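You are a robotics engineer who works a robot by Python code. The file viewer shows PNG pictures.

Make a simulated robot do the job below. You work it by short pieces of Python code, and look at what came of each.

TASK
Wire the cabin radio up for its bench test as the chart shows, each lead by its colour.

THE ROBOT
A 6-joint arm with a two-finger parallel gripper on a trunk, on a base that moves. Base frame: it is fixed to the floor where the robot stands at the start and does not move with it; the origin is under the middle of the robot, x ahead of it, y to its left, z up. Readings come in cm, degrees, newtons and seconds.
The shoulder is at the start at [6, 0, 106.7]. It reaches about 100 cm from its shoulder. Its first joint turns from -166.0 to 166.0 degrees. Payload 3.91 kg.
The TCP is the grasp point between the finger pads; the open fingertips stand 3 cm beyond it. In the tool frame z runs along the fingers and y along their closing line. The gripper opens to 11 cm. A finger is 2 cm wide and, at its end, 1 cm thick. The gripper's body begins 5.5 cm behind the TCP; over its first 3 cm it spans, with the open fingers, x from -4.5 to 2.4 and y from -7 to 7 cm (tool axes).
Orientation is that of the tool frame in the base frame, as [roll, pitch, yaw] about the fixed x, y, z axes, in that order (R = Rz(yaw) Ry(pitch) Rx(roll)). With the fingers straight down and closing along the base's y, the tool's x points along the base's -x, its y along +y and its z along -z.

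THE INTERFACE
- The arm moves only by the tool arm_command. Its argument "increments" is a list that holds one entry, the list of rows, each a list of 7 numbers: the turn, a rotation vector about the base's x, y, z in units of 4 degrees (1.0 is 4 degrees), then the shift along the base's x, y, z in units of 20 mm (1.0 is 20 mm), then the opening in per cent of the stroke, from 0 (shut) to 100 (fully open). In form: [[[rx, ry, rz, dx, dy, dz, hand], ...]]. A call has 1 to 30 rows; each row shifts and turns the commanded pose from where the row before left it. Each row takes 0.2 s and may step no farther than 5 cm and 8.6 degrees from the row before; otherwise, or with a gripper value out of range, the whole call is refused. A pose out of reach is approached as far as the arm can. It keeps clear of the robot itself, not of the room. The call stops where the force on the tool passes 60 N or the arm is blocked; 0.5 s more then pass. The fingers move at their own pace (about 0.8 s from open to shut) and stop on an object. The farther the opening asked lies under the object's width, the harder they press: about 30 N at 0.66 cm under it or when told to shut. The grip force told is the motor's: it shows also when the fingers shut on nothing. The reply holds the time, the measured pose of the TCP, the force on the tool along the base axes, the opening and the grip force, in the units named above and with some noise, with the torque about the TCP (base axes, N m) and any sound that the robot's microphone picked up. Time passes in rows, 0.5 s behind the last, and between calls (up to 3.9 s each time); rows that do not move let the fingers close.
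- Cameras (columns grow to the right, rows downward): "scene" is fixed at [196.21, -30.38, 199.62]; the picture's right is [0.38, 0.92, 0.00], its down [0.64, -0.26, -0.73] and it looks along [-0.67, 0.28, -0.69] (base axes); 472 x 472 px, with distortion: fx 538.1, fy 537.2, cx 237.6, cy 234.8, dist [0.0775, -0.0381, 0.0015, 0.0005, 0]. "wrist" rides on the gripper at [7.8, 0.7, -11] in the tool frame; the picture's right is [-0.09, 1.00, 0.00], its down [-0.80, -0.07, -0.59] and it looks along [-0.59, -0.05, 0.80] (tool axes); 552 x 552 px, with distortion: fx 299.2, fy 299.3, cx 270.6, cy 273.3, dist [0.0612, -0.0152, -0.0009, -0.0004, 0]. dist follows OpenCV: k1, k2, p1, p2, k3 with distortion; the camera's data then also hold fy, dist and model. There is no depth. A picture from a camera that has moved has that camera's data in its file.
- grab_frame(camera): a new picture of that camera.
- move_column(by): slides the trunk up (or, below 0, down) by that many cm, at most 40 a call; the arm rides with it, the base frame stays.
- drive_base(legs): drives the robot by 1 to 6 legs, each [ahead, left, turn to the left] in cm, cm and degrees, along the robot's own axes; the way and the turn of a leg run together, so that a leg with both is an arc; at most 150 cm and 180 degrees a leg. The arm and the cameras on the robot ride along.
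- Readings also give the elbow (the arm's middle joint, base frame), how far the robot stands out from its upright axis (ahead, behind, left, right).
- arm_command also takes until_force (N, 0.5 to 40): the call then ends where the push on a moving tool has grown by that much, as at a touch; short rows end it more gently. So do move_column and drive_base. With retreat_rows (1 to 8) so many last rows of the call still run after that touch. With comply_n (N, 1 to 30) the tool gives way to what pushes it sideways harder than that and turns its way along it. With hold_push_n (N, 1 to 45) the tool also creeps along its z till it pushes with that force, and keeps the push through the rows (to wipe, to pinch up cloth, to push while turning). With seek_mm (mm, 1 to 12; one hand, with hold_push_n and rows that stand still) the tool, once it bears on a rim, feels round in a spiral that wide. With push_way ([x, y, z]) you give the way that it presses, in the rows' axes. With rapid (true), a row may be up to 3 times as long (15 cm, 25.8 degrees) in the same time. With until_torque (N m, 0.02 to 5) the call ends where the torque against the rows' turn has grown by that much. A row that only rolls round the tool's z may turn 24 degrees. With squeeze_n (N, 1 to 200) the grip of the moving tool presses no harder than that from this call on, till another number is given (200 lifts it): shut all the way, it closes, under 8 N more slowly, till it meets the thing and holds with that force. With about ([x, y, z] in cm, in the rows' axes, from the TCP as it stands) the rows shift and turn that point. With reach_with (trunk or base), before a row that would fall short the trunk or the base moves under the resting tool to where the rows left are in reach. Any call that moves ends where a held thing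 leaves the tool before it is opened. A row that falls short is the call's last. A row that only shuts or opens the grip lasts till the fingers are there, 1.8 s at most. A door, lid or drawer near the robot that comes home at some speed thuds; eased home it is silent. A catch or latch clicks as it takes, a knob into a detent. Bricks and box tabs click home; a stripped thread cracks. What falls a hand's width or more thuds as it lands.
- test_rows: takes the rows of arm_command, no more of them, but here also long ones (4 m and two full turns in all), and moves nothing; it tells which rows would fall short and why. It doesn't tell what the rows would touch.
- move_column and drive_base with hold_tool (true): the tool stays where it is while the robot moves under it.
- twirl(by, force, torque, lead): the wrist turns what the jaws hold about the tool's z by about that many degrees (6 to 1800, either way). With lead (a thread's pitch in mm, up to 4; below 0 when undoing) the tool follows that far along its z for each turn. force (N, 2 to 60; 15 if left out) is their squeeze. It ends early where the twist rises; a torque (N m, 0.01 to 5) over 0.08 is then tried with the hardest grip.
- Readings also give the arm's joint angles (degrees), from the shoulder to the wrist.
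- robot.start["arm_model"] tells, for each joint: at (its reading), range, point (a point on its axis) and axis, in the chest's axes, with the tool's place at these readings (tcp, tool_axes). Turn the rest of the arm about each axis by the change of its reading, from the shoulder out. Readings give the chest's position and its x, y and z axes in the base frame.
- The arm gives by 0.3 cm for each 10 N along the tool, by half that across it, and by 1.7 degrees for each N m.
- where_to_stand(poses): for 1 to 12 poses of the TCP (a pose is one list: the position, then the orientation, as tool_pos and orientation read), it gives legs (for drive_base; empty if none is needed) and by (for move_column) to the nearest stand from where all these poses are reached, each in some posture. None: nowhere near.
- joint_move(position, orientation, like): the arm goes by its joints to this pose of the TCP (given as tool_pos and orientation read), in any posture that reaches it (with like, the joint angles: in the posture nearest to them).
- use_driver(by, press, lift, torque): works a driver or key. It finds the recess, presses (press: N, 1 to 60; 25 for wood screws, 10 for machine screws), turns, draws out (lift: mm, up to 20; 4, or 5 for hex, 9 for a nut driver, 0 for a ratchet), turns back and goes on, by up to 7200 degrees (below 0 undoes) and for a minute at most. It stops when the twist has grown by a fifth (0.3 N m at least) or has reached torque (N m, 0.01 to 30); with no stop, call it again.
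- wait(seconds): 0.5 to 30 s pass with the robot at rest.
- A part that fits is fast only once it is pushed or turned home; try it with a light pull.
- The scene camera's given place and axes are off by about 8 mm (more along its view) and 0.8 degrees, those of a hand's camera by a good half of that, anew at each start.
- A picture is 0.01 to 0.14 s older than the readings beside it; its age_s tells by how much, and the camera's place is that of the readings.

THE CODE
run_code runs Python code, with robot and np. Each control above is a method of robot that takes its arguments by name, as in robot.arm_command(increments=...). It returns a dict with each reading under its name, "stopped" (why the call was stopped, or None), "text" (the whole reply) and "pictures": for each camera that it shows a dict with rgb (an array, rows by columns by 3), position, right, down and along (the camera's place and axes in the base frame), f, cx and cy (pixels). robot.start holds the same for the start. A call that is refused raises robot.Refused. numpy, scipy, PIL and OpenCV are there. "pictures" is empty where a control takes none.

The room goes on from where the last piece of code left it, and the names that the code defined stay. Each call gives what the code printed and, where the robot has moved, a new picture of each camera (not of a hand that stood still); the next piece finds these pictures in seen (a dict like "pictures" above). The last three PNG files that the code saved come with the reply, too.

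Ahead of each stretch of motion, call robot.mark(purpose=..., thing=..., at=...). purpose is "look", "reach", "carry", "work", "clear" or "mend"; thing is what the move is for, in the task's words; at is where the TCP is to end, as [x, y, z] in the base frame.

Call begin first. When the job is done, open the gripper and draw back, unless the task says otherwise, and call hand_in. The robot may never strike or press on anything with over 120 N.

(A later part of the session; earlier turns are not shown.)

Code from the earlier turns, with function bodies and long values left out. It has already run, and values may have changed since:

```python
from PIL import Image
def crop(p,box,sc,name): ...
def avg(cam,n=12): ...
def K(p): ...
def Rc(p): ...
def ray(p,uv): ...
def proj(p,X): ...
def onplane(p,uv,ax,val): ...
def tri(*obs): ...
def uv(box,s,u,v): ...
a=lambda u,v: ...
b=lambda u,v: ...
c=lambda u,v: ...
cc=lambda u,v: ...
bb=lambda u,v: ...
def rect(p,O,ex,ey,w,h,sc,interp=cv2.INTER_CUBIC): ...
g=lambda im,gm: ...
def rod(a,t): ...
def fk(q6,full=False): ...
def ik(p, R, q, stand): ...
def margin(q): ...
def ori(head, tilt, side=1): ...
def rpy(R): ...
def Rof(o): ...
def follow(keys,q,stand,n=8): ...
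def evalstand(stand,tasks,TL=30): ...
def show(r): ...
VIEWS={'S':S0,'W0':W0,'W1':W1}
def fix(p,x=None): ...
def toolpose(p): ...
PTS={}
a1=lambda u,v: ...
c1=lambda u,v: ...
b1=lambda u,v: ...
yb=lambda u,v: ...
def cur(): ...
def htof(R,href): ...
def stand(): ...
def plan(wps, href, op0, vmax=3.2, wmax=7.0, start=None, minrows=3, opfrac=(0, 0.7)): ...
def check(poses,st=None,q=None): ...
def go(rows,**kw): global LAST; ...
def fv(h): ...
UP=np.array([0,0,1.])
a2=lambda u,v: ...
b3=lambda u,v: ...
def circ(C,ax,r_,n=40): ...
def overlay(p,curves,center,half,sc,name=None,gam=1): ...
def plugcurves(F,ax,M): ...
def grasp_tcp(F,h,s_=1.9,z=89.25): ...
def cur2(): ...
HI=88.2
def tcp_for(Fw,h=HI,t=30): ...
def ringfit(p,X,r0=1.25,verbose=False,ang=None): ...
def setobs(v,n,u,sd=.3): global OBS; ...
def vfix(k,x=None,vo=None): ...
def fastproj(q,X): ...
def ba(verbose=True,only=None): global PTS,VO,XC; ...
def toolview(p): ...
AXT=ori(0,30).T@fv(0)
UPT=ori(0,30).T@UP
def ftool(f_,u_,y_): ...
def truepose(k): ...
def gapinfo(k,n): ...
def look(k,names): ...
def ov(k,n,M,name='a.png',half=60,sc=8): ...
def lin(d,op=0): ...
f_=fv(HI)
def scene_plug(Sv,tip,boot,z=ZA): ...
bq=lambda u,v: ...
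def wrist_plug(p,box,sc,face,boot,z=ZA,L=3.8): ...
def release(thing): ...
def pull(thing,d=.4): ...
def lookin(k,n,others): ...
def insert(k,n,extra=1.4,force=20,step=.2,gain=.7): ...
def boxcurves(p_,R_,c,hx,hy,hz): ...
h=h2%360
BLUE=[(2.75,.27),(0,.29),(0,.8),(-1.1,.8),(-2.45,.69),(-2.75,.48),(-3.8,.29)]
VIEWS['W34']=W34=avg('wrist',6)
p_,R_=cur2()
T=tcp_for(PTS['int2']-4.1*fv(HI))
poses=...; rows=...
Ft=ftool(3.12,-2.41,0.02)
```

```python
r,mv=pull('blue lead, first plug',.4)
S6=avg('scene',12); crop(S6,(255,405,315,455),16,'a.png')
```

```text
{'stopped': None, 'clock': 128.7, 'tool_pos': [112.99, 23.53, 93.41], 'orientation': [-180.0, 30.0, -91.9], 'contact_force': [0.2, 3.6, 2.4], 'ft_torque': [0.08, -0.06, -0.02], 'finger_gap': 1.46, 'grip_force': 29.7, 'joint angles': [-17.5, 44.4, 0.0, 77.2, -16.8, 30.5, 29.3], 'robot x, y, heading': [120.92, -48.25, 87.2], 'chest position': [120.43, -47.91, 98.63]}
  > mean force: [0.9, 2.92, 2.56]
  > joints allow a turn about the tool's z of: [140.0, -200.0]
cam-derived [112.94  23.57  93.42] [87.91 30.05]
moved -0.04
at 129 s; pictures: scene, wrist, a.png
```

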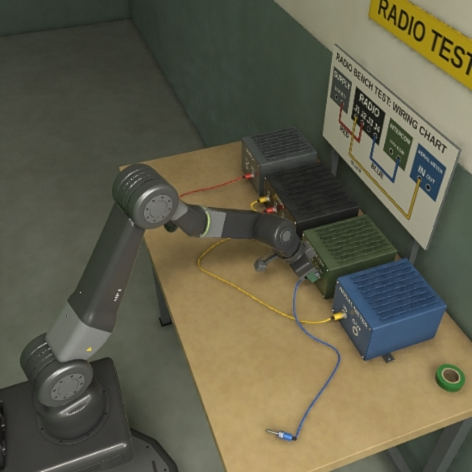

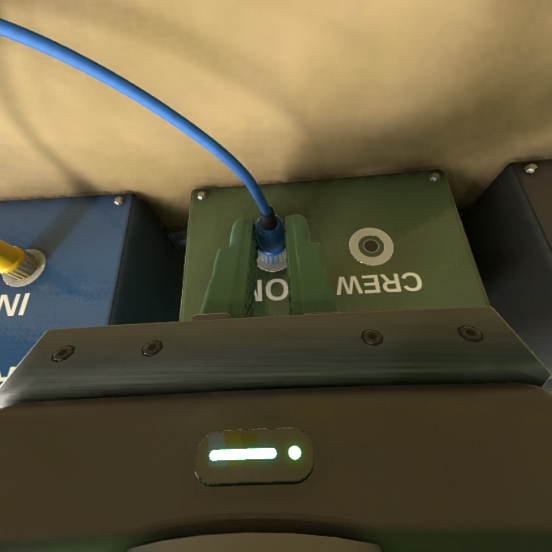

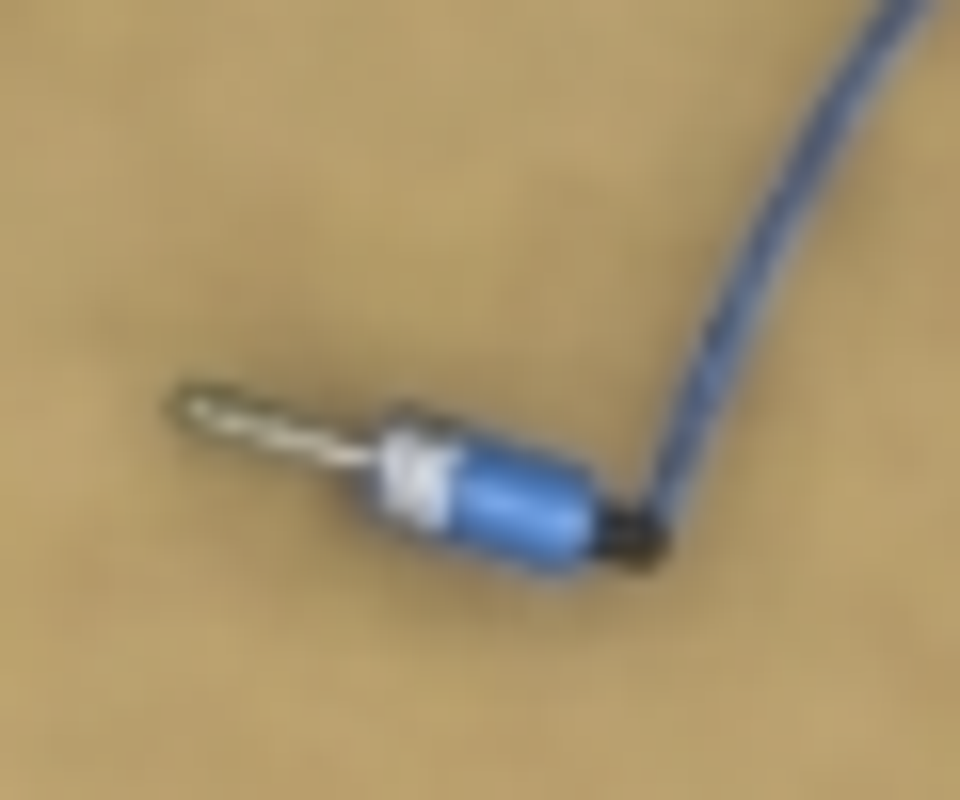

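```python
b_,h=scene_plug(S6,uv((255,405),16,175,403),uv((255,405),16,660,543),86.8); h%=360
F=b_+3.8*fv(h); Tg=grasp_tcp(F,h,s_=2.05,z=89.3); pre=Tg-5*ori(h,30)[:,2]; print(Tg,pre)
release('blue lead, first plug')
VIEWS['W37']=W37=avg('wrist',6); crop(g(W37['rgb'],.8),(0,100,552,330),2.5,'b.png')
setobs('W37','crew',ringfit(W37,PTS['crew'],r0=1.2))
rows,poses=plan([((122,12,100),120,30,29),((139,3,98.5),195,30,29),(pre,h,30,29)],88,29,start=cur2()); q=check(poses); check([(Tg,ori(h,30))],q=q)
print(robot.test_rows(increments=[rows])['text'])
```

```text
tip [145.83  -3.79  86.8 ] boot [150.09   1.42  86.8 ] len 6.73 head -129.3
[149.62   0.84  89.3 ] [151.2    2.78  93.63]
{'stopped': None, 'clock': 130.9, 'tool_pos': [112.92, 21.0, 97.56], 'orientation': [-179.8, 29.9, -91.6], 'contact_force': [-0.6, -0.7, 1.6], 'ft_torque': [0.02, -0.04, 0.02], 'finger_gap': 3.17, 'grip_force': 0.1, 'joint angles': [-18.3, 38.5, 0.0, 79.8, -15.4, 33.9, 27.8], 'robot x, y, heading': [120.92, -48.26, 87.2], 'chest position': [120.42, -47.95, 98.63]}
  > joints allow a turn about the tool's z of: [140.0, -200.0]
cam-derived [112.84  20.83  97.7 ] [88.46 30.02]
rows 22 end q [  27.   54.   55.    5.  101. -170.] err 0.0 margin 1.6 minJ6 32.3 maxstep 17.0
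rows 1 end q [  26.   54.   62.    5.   93. -171.] err 0.0 margin 1.3 minJ6 93.3 maxstep 0
every row is in reach
at 131 s; pictures: scene, wrist, b.png
```

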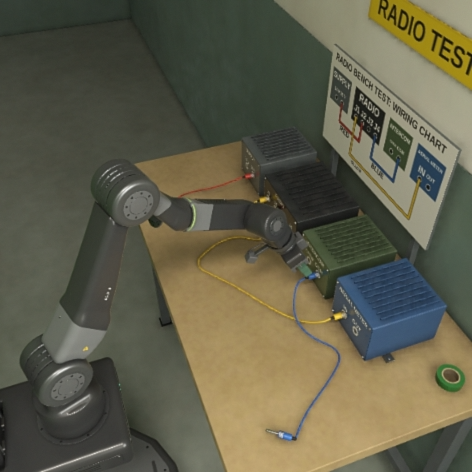

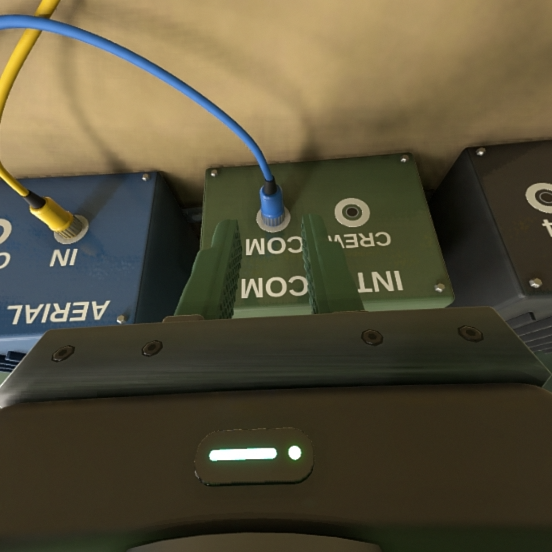

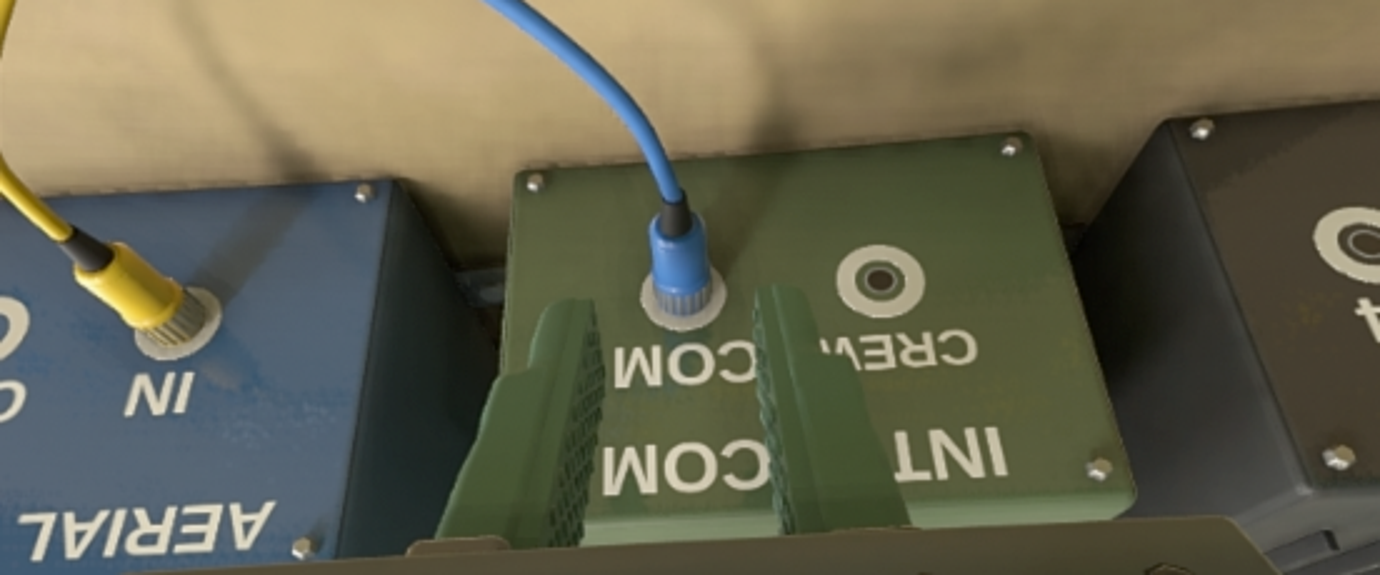

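```python
hg=h-2; Tg=grasp_tcp(F,hg,s_=2.05,z=89.3); pre=Tg-5*ori(hg,30)[:,2]
rows,poses=plan([((122,12,100),120,30,29),((139,3,98.5),193,30,29),(pre,hg,30,29)],88,29,start=cur2()); q=check(poses)
robot.mark(purpose='reach',thing='blue lead, second plug',at=Tg.round(1).tolist())
go(rows)
VIEWS['W38']=W38=avg('wrist',6)
overlay(W38,plugcurves(F,fv(h),BLUE),F-.5*fv(h),60,8,'a.png',.8);
```

```text
rows 22 end q [  27.   54.   55.    6.  101. -169.] err 0.0 margin 3.1 minJ6 32.4 maxstep 16.8
{'stopped': None, 'clock': 136.3, 'tool_pos': [151.42, 2.66, 93.97], 'orientation': [179.8, 30.3, 48.4], 'contact_force': [0.9, 0.6, 0.3], 'ft_torque': [0.0, -0.01, -0.02], 'finger_gap': 3.17, 'grip_force': 0.0, 'joint angles': [27.0, 53.4, 0.0, 54.7, 5.8, 101.4, -168.5], 'robot x, y, heading': [120.92, -48.26, 87.2], 'chest position': [120.73, -48.05, 98.72]}
  > joints allow a turn about the tool's z of: [340.0, 0.0]
cam-derived [151.35   2.68  93.96] [228.57  30.37]
a.png (211, 143, 331, 263) 8
at 136 s; pictures: scene, wrist, a.png
```

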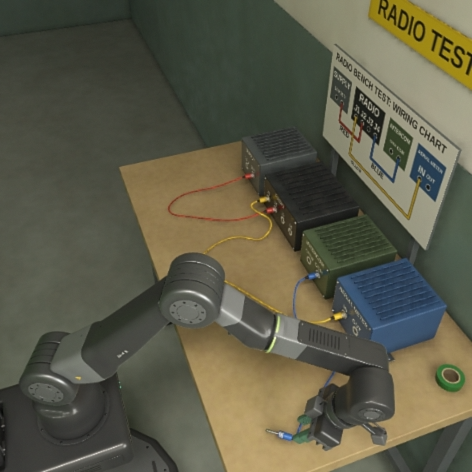

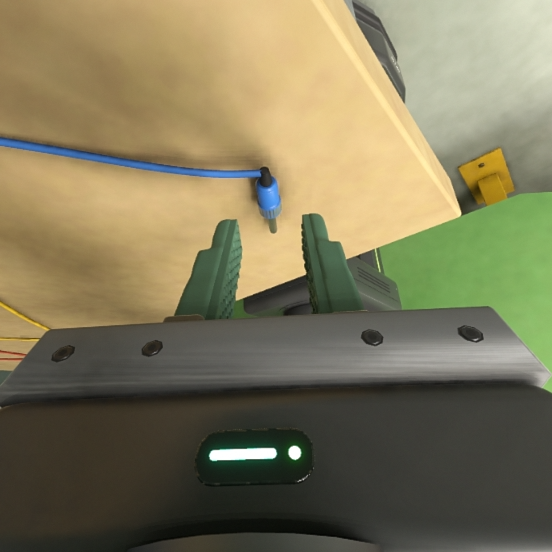

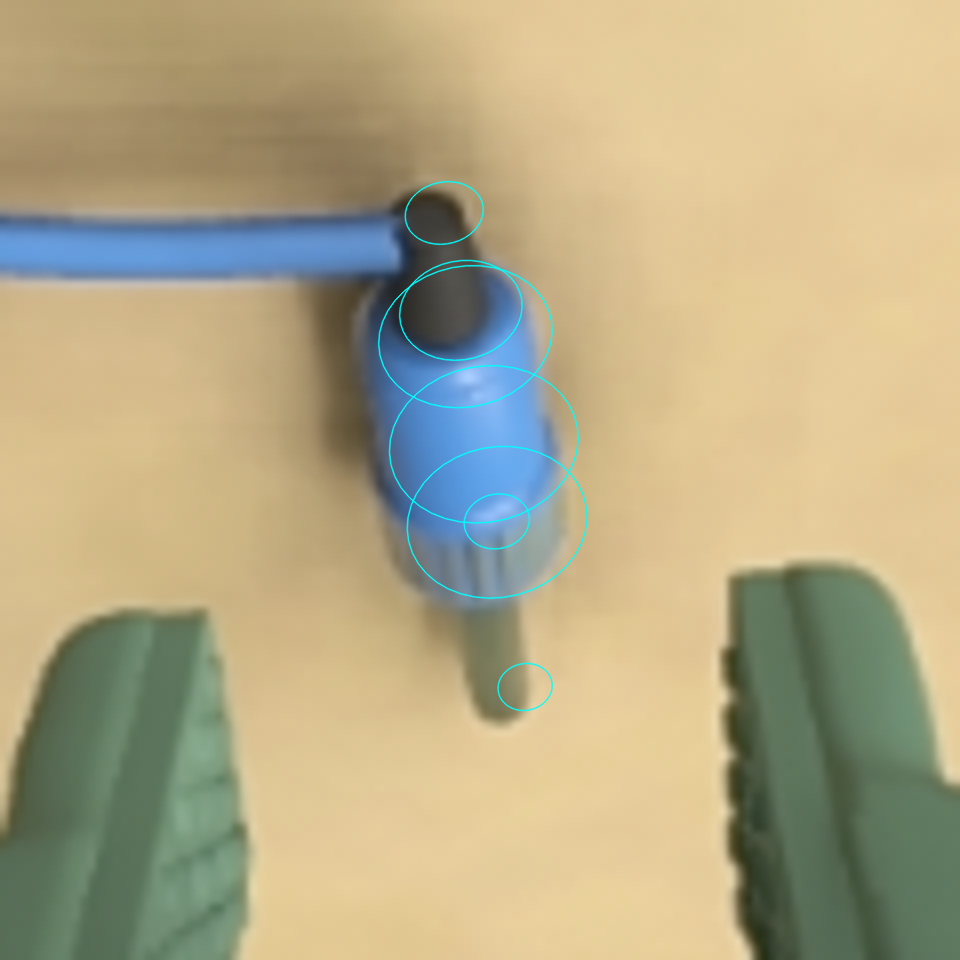

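```python
F,h=wrist_plug(W38,(211,143),8,(475,532),(428,220),z=86.8)
b_,h2=scene_plug(W38,uv((211,143),8,499,698),uv((211,143),8,428,220),86.8); h=h2%360
hg=min(h,229.5)
Tg=grasp_tcp(F,hg,s_=2.05,z=89.3); print(Tg)
robot.mark(purpose='reach',thing='blue lead, second plug',at=Tg.round(1).tolist())
rows,poses=plan([(Tg,hg,30,29)],h,29,vmax=1.2,start=cur2()); check(poses)
go(rows,until_force=4)
VIEWS['W39']=W39=avg('wrist',6)
overlay(toolview(W39),plugcurves(ftool(3.13,-2.5,-0.01),AXT,BLUE),Ft-.5*AXT,60,8,'b.png',.8);
p_,R_=cur2(); d=R_.T@(F-p_); print(d@AXT,d@UPT,d[1])
```

```text
face [147.44  -1.49  86.8 ] boot [149.96   1.46  86.8 ] len 3.87 head -130.5
tip [145.63  -3.6   86.8 ] boot [149.96   1.46  86.8 ] len 6.66 head -130.6
[149.45   0.86  89.3 ]
rows 7 end q [  26.   54.   63.    6.   93. -169.] err 0.01 margin 2.6 minJ6 93.0 maxstep 1.6
{'stopped': None, 'clock': 138.8, 'tool_pos': [149.35, 0.85, 89.02], 'orientation': [-179.9, 29.9, 49.6], 'contact_force': [1.0, 0.6, 2.7], 'ft_torque': [0.0, -0.03, 0.04], 'finger_gap': 3.17, 'grip_force': 0.0, 'joint angles': [26.0, 53.6, 0.0, 63.1, 5.8, 92.6, -169.5], 'robot x, y, heading': [120.92, -48.26, 87.2], 'chest position': [120.72, -48.07, 98.73]}
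  > joints allow a turn about the tool's z of: [340.0, 0.0]
cam-derived [149.34   0.76  89.1 ] [229.61  30.05]
b.png (212, 187, 332, 307) 8
2.942625785645713 -2.2581357834147346 0.041810201200003415
at 139 s; pictures: scene, wrist, b.png
```

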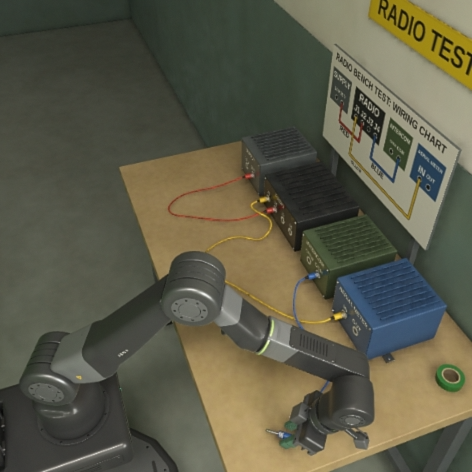

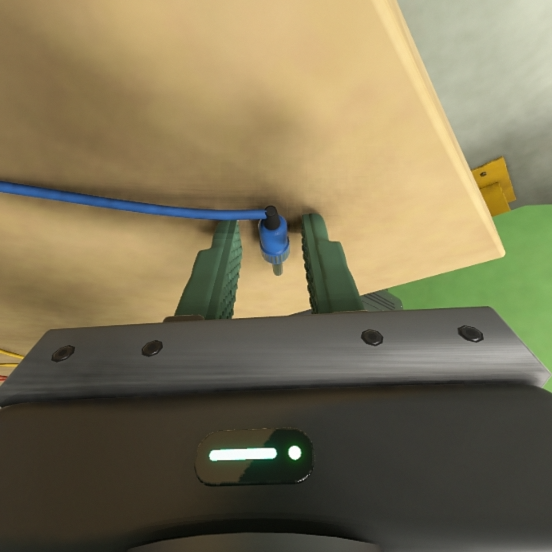

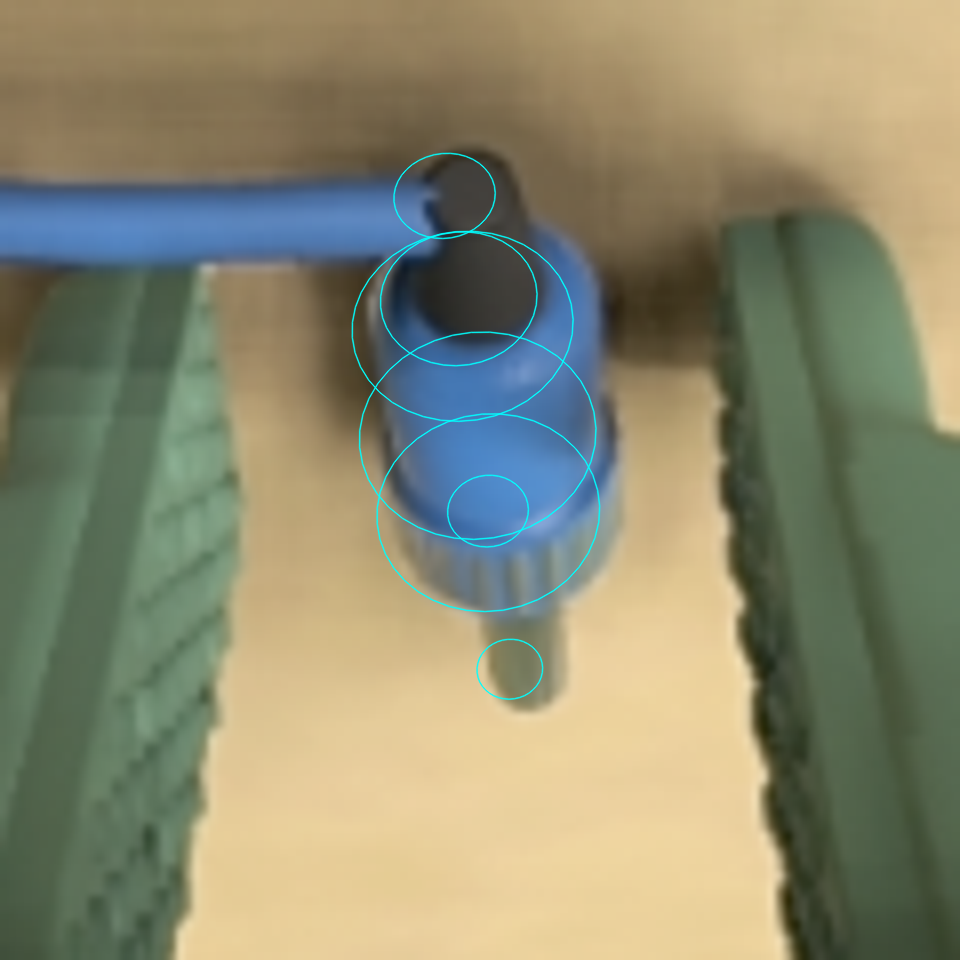

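```python
go([lin(.15*UP+.12*R_[:,1],26),lin([0,0,0]),lin([0,0,0])])
VIEWS['W40']=W40=avg('wrist',6)
Ft=ftool(3.12,-2.45,-0.01)
overlay(toolview(W40),plugcurves(Ft,AXT,BLUE),Ft-.5*AXT,45,11,'a.png',gam=.8);
p_,R_=cur2(); d=R_.T@(F-p_); print(d@AXT,d@UPT,d[1])
```

```text
{'stopped': None, 'clock': 139.9, 'tool_pos': [149.59, 0.85, 89.18], 'orientation': [-179.9, 29.7, 49.7], 'contact_force': [-0.1, -0.3, 1.0], 'ft_torque': [0.0, 0.02, 0.01], 'finger_gap': 1.44, 'grip_force': 30.2, 'joint angles': [26.1, 53.5, 0.0, 63.1, 5.8, 92.6, -169.7], 'robot x, y, heading': [120.92, -48.26, 87.2], 'chest position': [120.73, -48.06, 98.72]}
  > mean force: [0.07, 0.03, -0.16]
  > joints allow a turn about the tool's z of: [340.0, 0.0]
cam-derived [149.61   0.76  89.29] [229.68  29.92]
a.png (226, 201, 316, 291) 11
3.113958417624579 -2.425609126220206 -0.1567958494040654
at 140 s; pictures: scene, wrist, a.png
```

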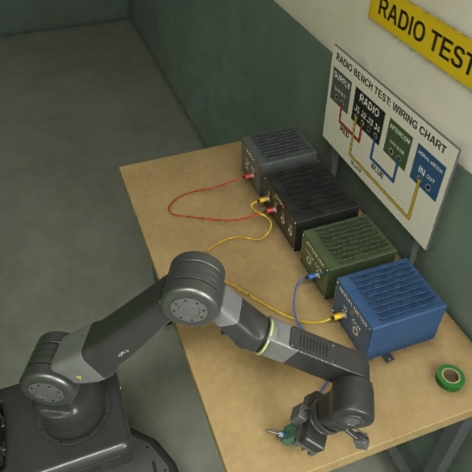

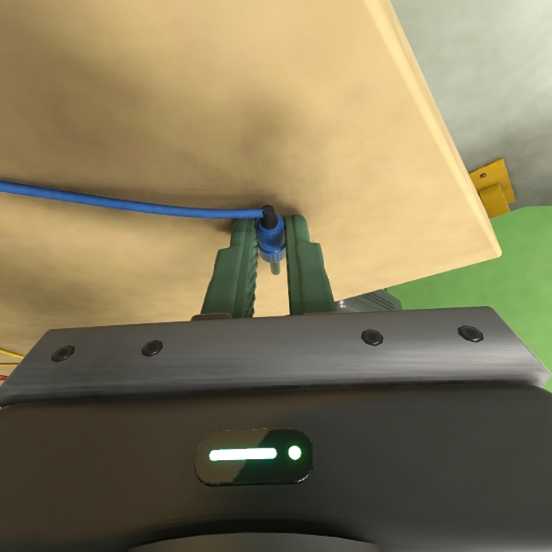

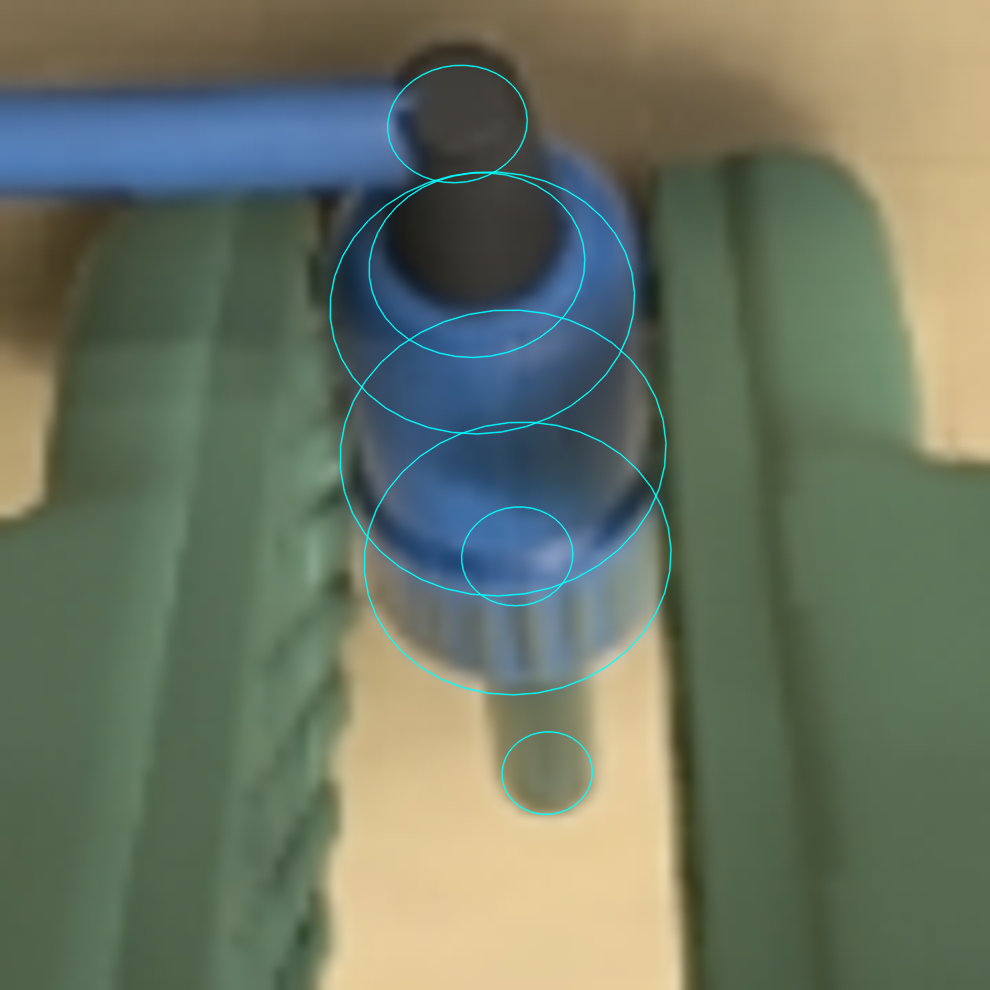

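```python
Ft=ftool(3.05,-2.48,-0.01); p_,R_=cur2()
T=tcp_for(PTS['J4']-4.1*fv(HI)); print(T)
rows,poses=plan([(p_+[-.8,-.5,4.5],hg-5,30,0),((129,-1,97.5),188,30,0),((105,4,96.5),130,30,0),((95.6,13.5,94.5),95,30,0),(T-2.3*fv(HI),HI,30,0),(T,HI,30,0)],hg,0,start=(p_,R_),vmax=3.1); check(poses)
print(robot.test_rows(increments=[rows[:30]])['text'])
if len(rows)<=30:
    robot.mark(purpose='carry',thing='blue lead, second plug to radio J4',at=tcp_for(PTS['J4']).round(1).tolist())
    go(rows)
    lookin('W41','J4',['J3','crew']); ov('W41','J4',BLUE[:3])
```

```text
[94.82 20.21 93.56]
rows 26 end q [-35.  47.  74. -28.  37.  54.] err 0.01 margin 3.2 minJ6 22.9 maxstep 20.0
every row is in reach
{'stopped': None, 'clock': 146.2, 'tool_pos': [94.86, 20.26, 93.58], 'orientation': [179.7, 29.6, -92.1], 'contact_force': [0.0, 0.4, -0.3], 'ft_torque': [-0.01, -0.02, 0.03], 'finger_gap': 1.44, 'grip_force': 29.8, 'joint angles': [-34.9, 47.1, 0.0, 73.5, -27.0, 37.1, 52.7], 'robot x, y, heading': [120.92, -48.26, 87.2], 'chest position': [120.39, -48.05, 98.55]}
  > joints allow a turn about the tool's z of: [120.0, -220.0]
cam-derived [94.76 20.24 93.64] [88.13 29.67]
J3 r 1.214 inl 73 [89.47 27.54 91.09]
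crew r 1.207 inl 73 [107.47  26.89  91.12]
J4 r 1.19 inl 19 [94.97 27.35 91.13]
J4 [95.04 27.34 91.08]
socket from plug face: right -0.01 ahead 4.08 up -0.04 [88.08 29.66]
a.png (212, 190, 332, 310) 8
at 146 s; pictures: scene, wrist, a.png
```

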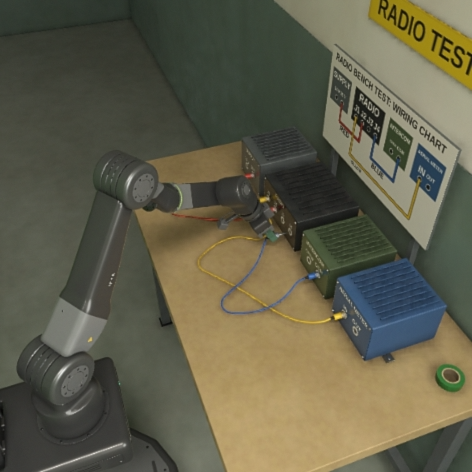

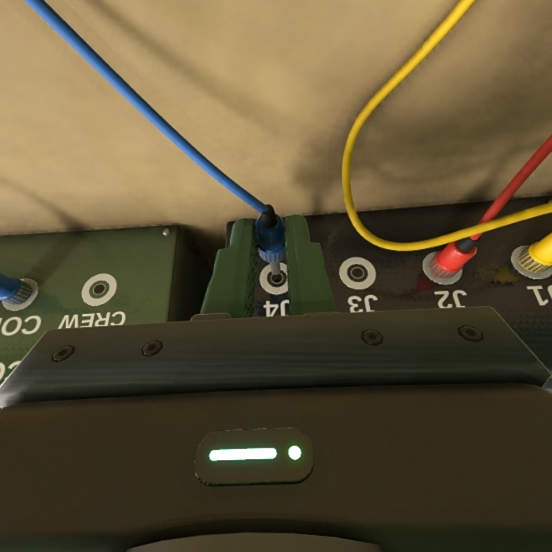

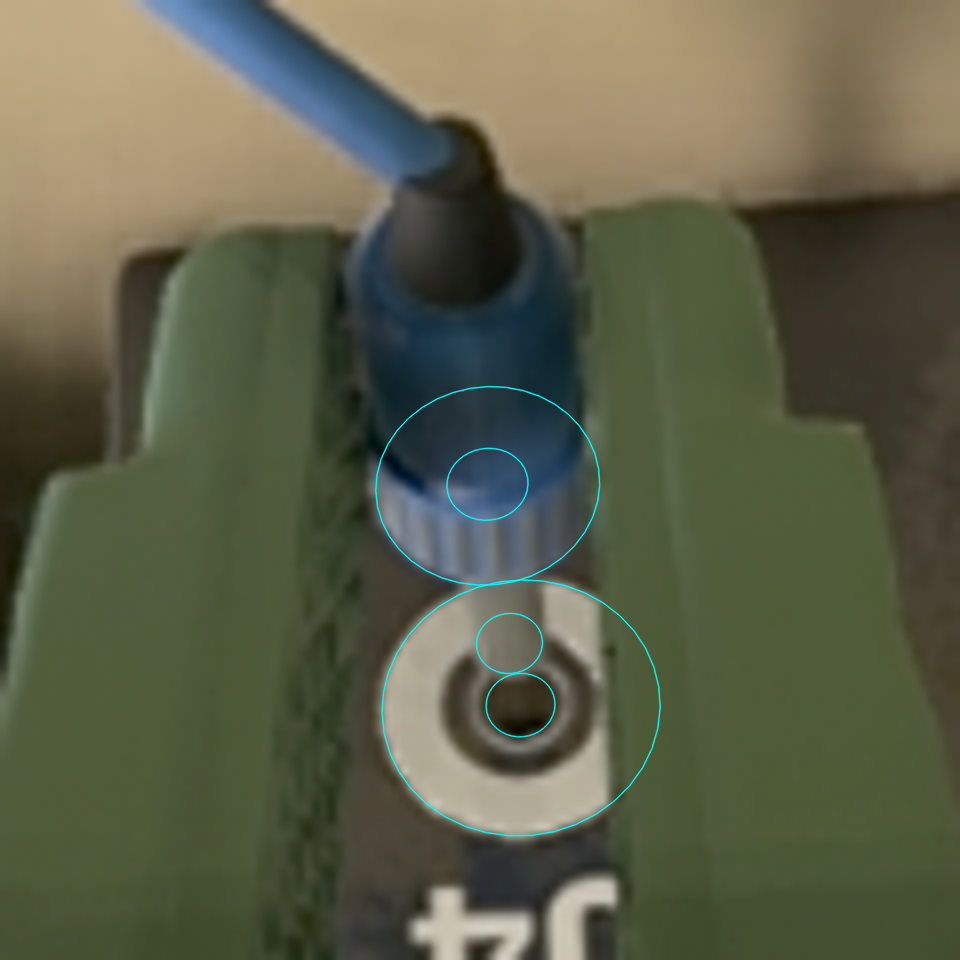

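```python
robot.mark(purpose='work',thing='blue lead, second plug into radio J4',at=tcp_for(PTS['J4']).round(1).tolist())
insert('W41','J4',step=.22)
look('W42',['J3','crew']); ba(False); gapinfo('W42','J4'); ov('W42','J4',BLUE[1:3])
```

```text
socket from plug face: right -0.01 ahead 4.08 up -0.04 [88.08 29.66]
{'stopped': "stopped in row 25: the force on the tool changed by as much as was asked; the commanded pose now lies on the row's line, as far along as the tool got", 'clock': 151.7, 'tool_pos': [94.94, 24.47, 93.53], 'orientation': [-179.9, 29.3, -92.1], 'contact_force': [1.4, -6.8, 2.3], 'ft_torque': [-0.13, -0.02, 0.02], 'finger_gap': 1.43, 'grip_force': 30.1, 'joint angles': [-33.1, 51.6, 0.0, 64.1, -23.5, 41.5, 47.1], 'robot x, y, heading': [120.91, -48.24, 87.2], 'chest position': [120.4, -48.1, 98.55]}
  > joints allow a turn about the tool's z of: [120.0, -220.0]
  > heard: snap
  > stopped in row 25: the force on the tool changed by as much as was asked; the commanded pose now lies on the row's line, as far along as the tool got
cam-derived [94.87 24.39 93.61] [87.86 29.43]
J3 r 1.206 inl 73 [89.52 27.53 91.09]
crew r 1.203 inl 73 [107.49  26.89  91.1 ]
socket from plug face: right 0.02 ahead -0.05 up -0.01 [87.84 29.43]
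a.png (212, 190, 332, 310) 8
at 152 s; pictures: scene, wrist, a.png
```

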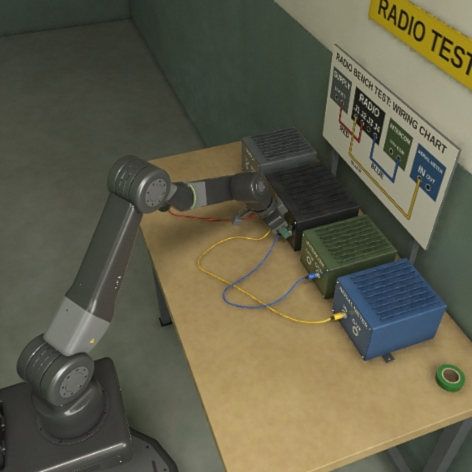

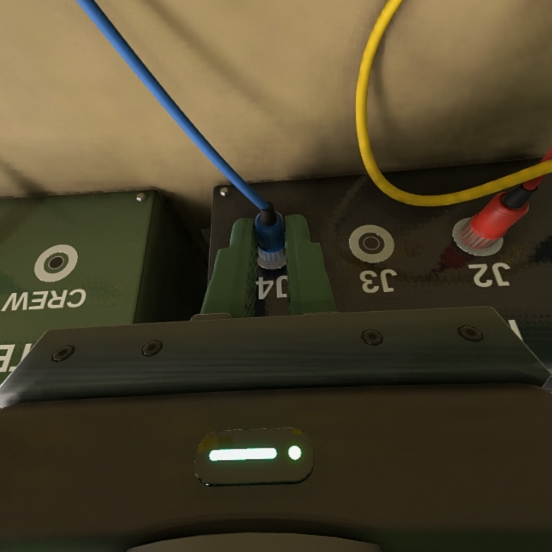

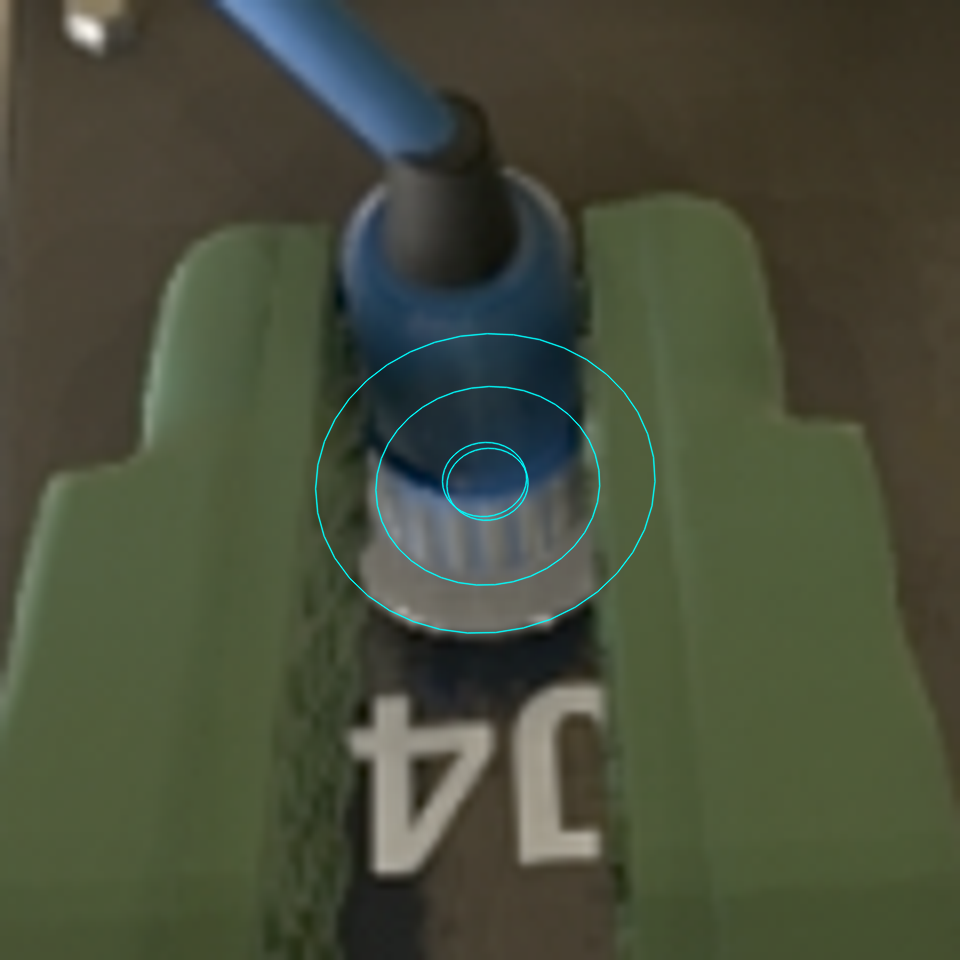

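```python
r,mv=pull('blue lead, second plug',.42)
p_,R_=cur2()
END=np.array([97,2,120.])
rows,poses=plan([(p_-5*R_[:,2],HI,30,29),((95.5,13,108),HI,38,29),(END,HI,54,29)],88,29,start=(p_,R_),vmax=2.8); check(poses)
for k,rw in enumerate(rows): rw[6]=float(np.clip(29+(k-3)*15,29,100))
rows=[lin([0,0,0],29)]*2+rows
print(robot.test_rows(increments=[rows])['text'])
```

```text
{'stopped': None, 'clock': 153.1, 'tool_pos': [94.93, 24.45, 93.51], 'orientation': [-179.9, 29.6, -92.1], 'contact_force': [2.2, 4.0, -0.1], 'ft_torque': [-0.02, -0.03, -0.02], 'finger_gap': 1.43, 'grip_force': 30.1, 'joint angles': [-33.2, 51.3, 0.0, 64.7, -24.2, 41.0, 47.8], 'robot x, y, heading': [120.92, -48.25, 87.2], 'chest position': [120.49, -48.04, 98.68]}
  > mean force: [2.33, 3.66, 0.49]
  > joints allow a turn about the tool's z of: [120.0, -220.0]
cam-derived [94.95 24.53 93.52] [87.77 29.74]
moved 0.06
rows 15 end q [-50.   9.  97. -56.  47.  79.] err 0.0 margin 54.6 minJ6 41.5 maxstep 3.6
every row is in reach
at 153 s; pictures: scene, wrist
```

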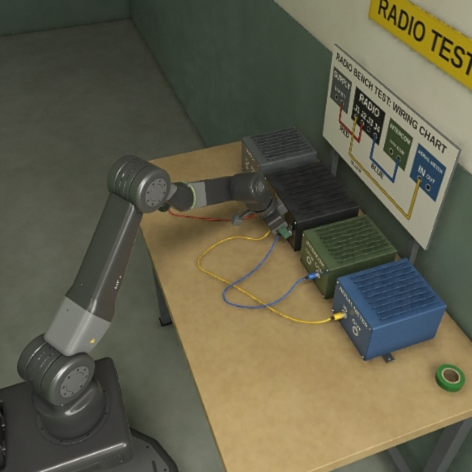

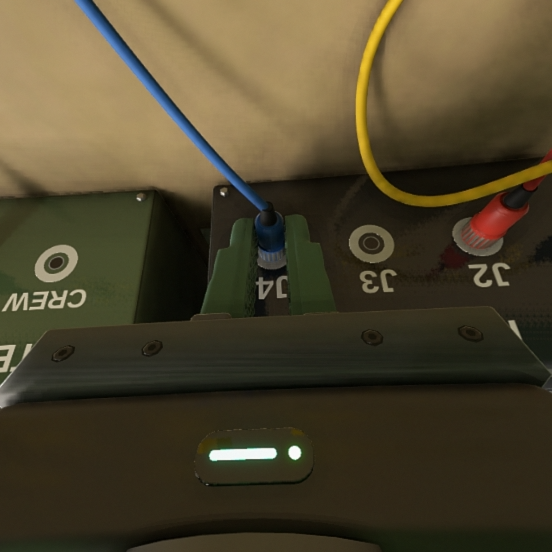

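```python
robot.mark(purpose='clear',thing='blue lead, second plug',at=END.tolist())
go(rows)
WF=avg('wrist',12); SF=avg('scene',12)
Image.fromarray(WF['rgb'][20:340,:][::-1,::-1]).resize((552*3,320*3),Image.BICUBIC).save('a.png')
crop(SF,(160,120,470,400),4,'b.png')
```

```text
{'stopped': None, 'clock': 158.8, 'tool_pos': [96.95, 1.66, 120.1], 'orientation': [-179.9, 54.1, -91.2], 'contact_force': [0.1, -0.5, 0.8], 'ft_torque': [-0.01, -0.02, -0.01], 'finger_gap': 10.99, 'grip_force': 0.0, 'joint angles': [-50.0, 8.9, 0.0, 97.5, -56.0, 47.3, 78.8], 'robot x, y, heading': [120.92, -48.26, 87.2], 'chest position': [120.44, -48.14, 98.75]}
  > joints allow a turn about the tool's z of: [90.0, -250.0]
cam-derived [ 96.86   1.79 120.15] [88.61 54.35]
at 159 s; pictures: scene, wrist, a.png, b.png
```

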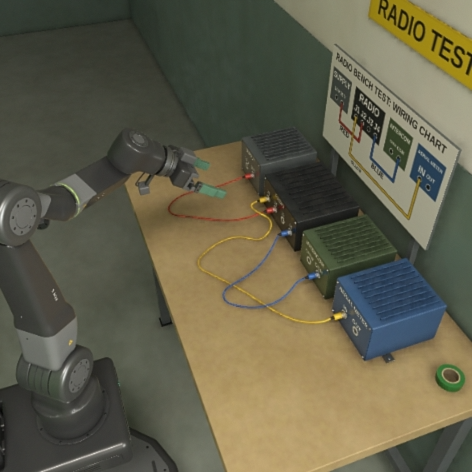

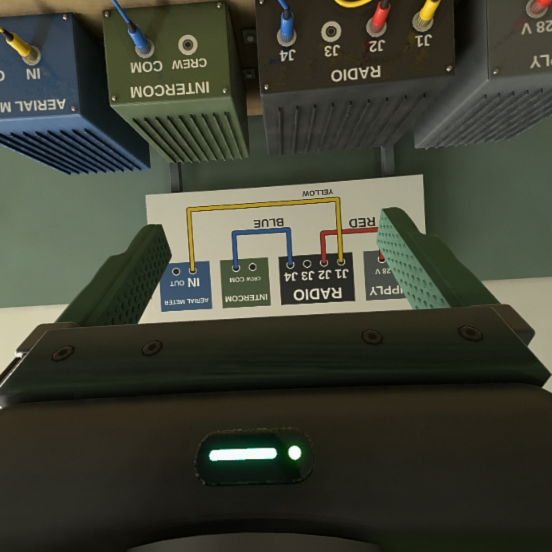

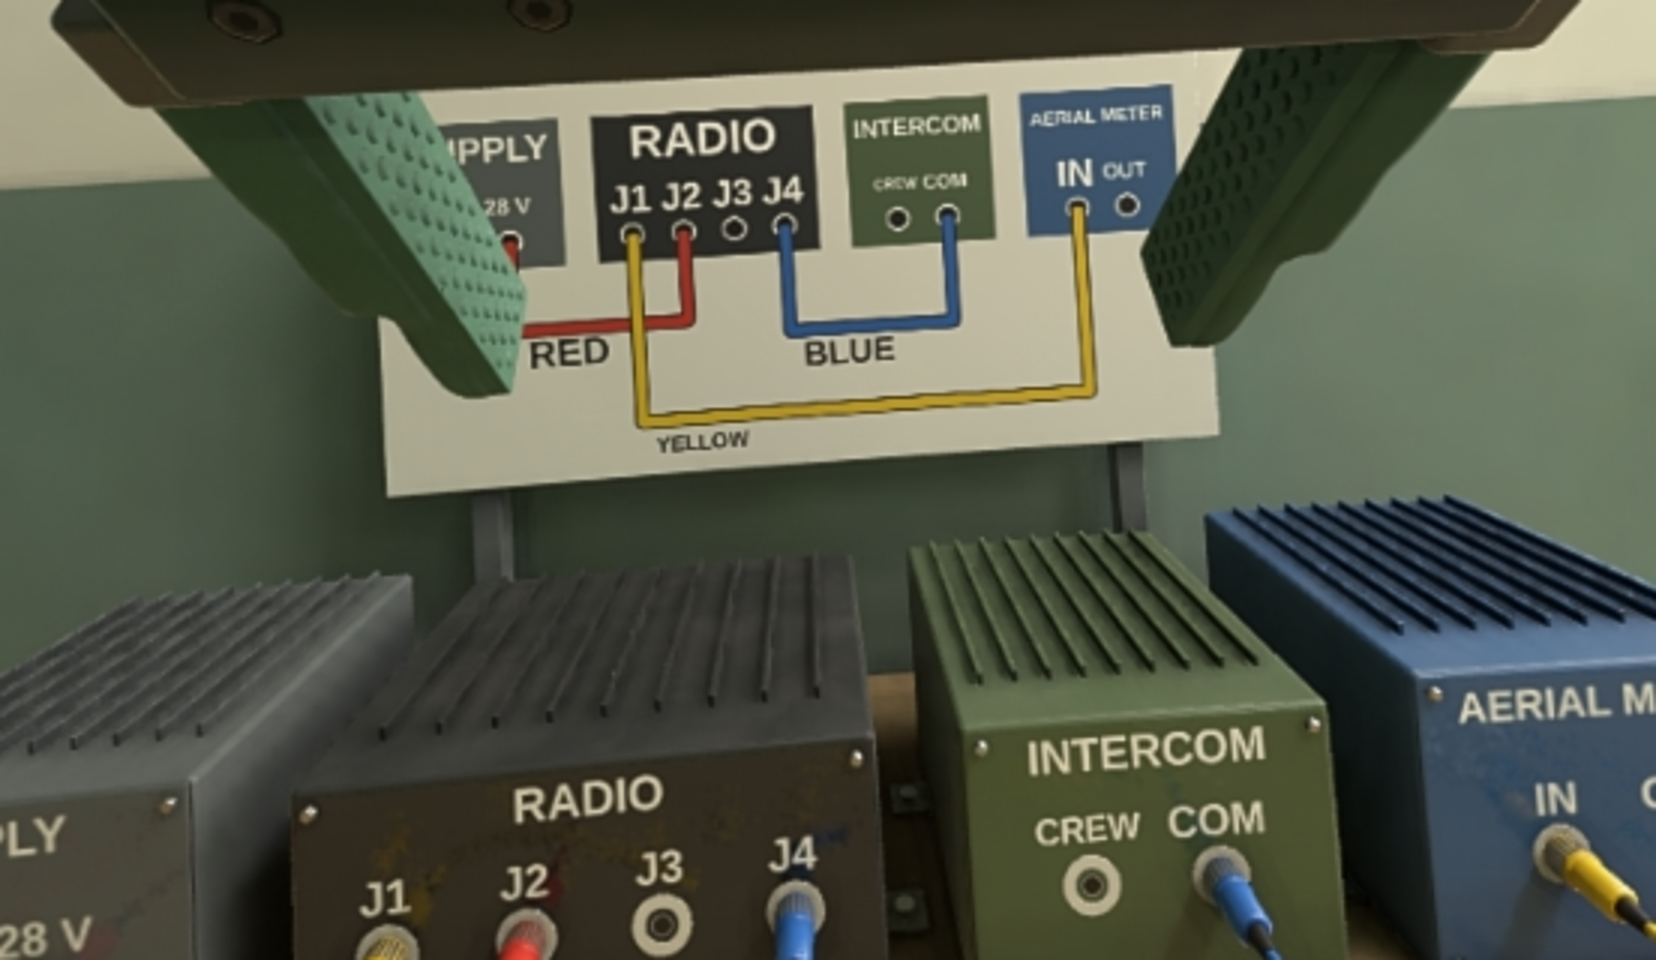

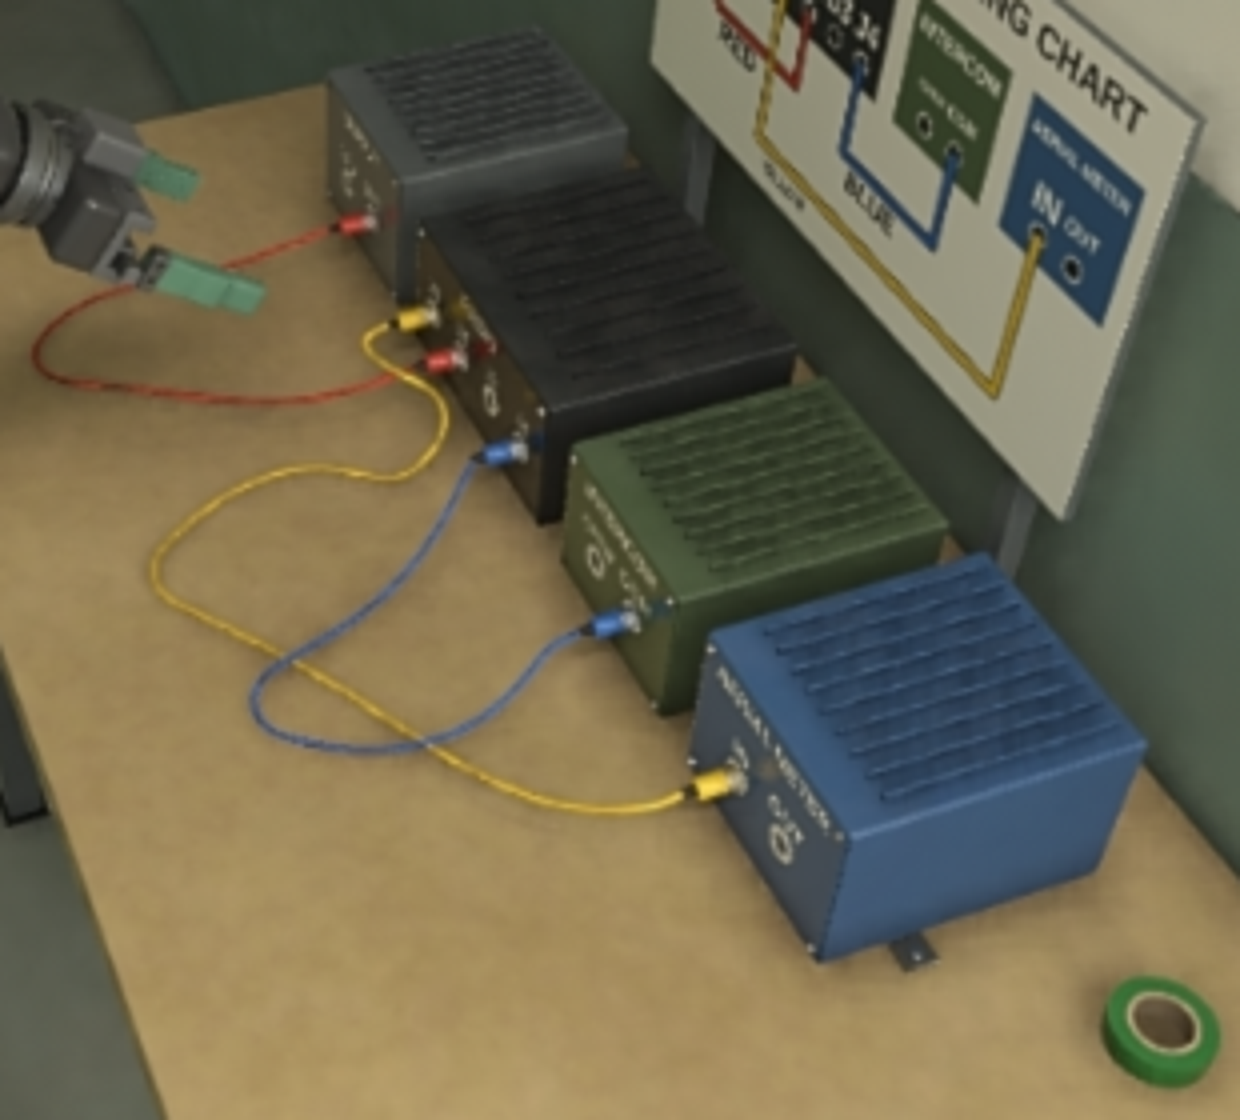

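```python
M=[(0,.8),(-2.45,.69),(-3.8,.29)]
r1=[overlay(SF,plugcurves(PTS[n],f_,M),PTS[n]-2*f_,13,10,gam=.8) for n in ['s28','J1','J2','J4','int2','in']]
r2=[overlay(WF,plugcurves(PTS[n],f_,M),PTS[n]-1.5*f_,26,5,gam=.8) for n in ['s28','J1','J2','J4','int2','in']]
Image.fromarray(np.vstack([np.hstack(r1),np.hstack(r2)])).save('a.png')
```

```text
at 159 s; pictures: a.png
```

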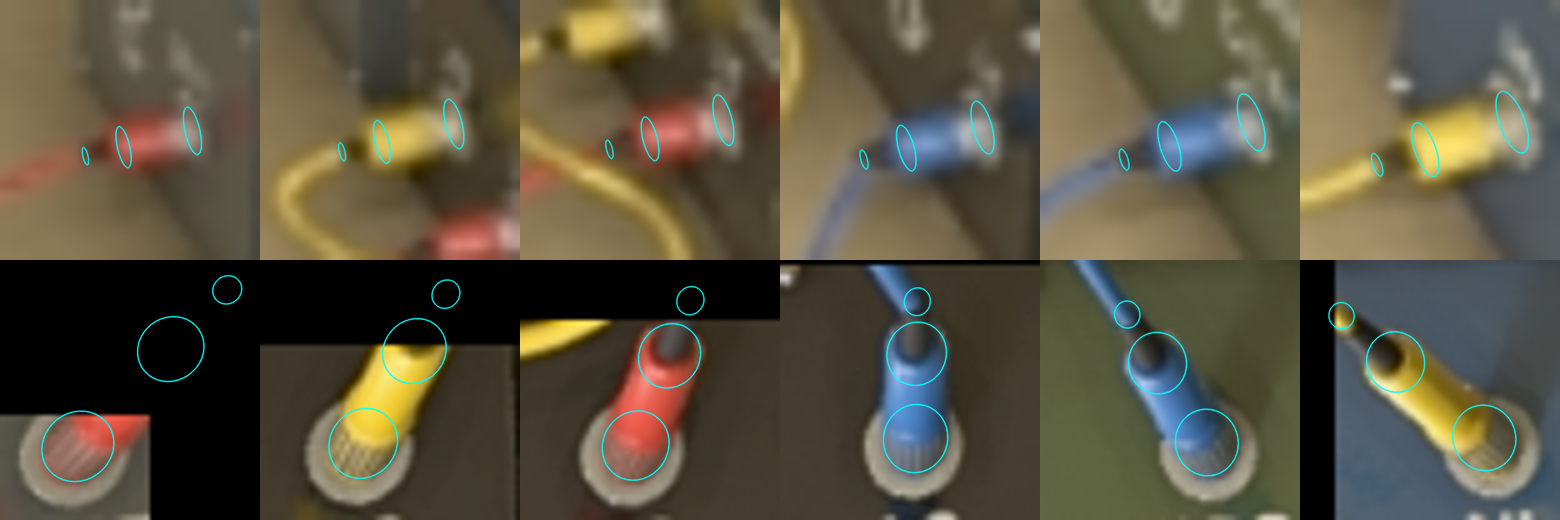

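Request:
hand_in()

```text
Handed in.
```

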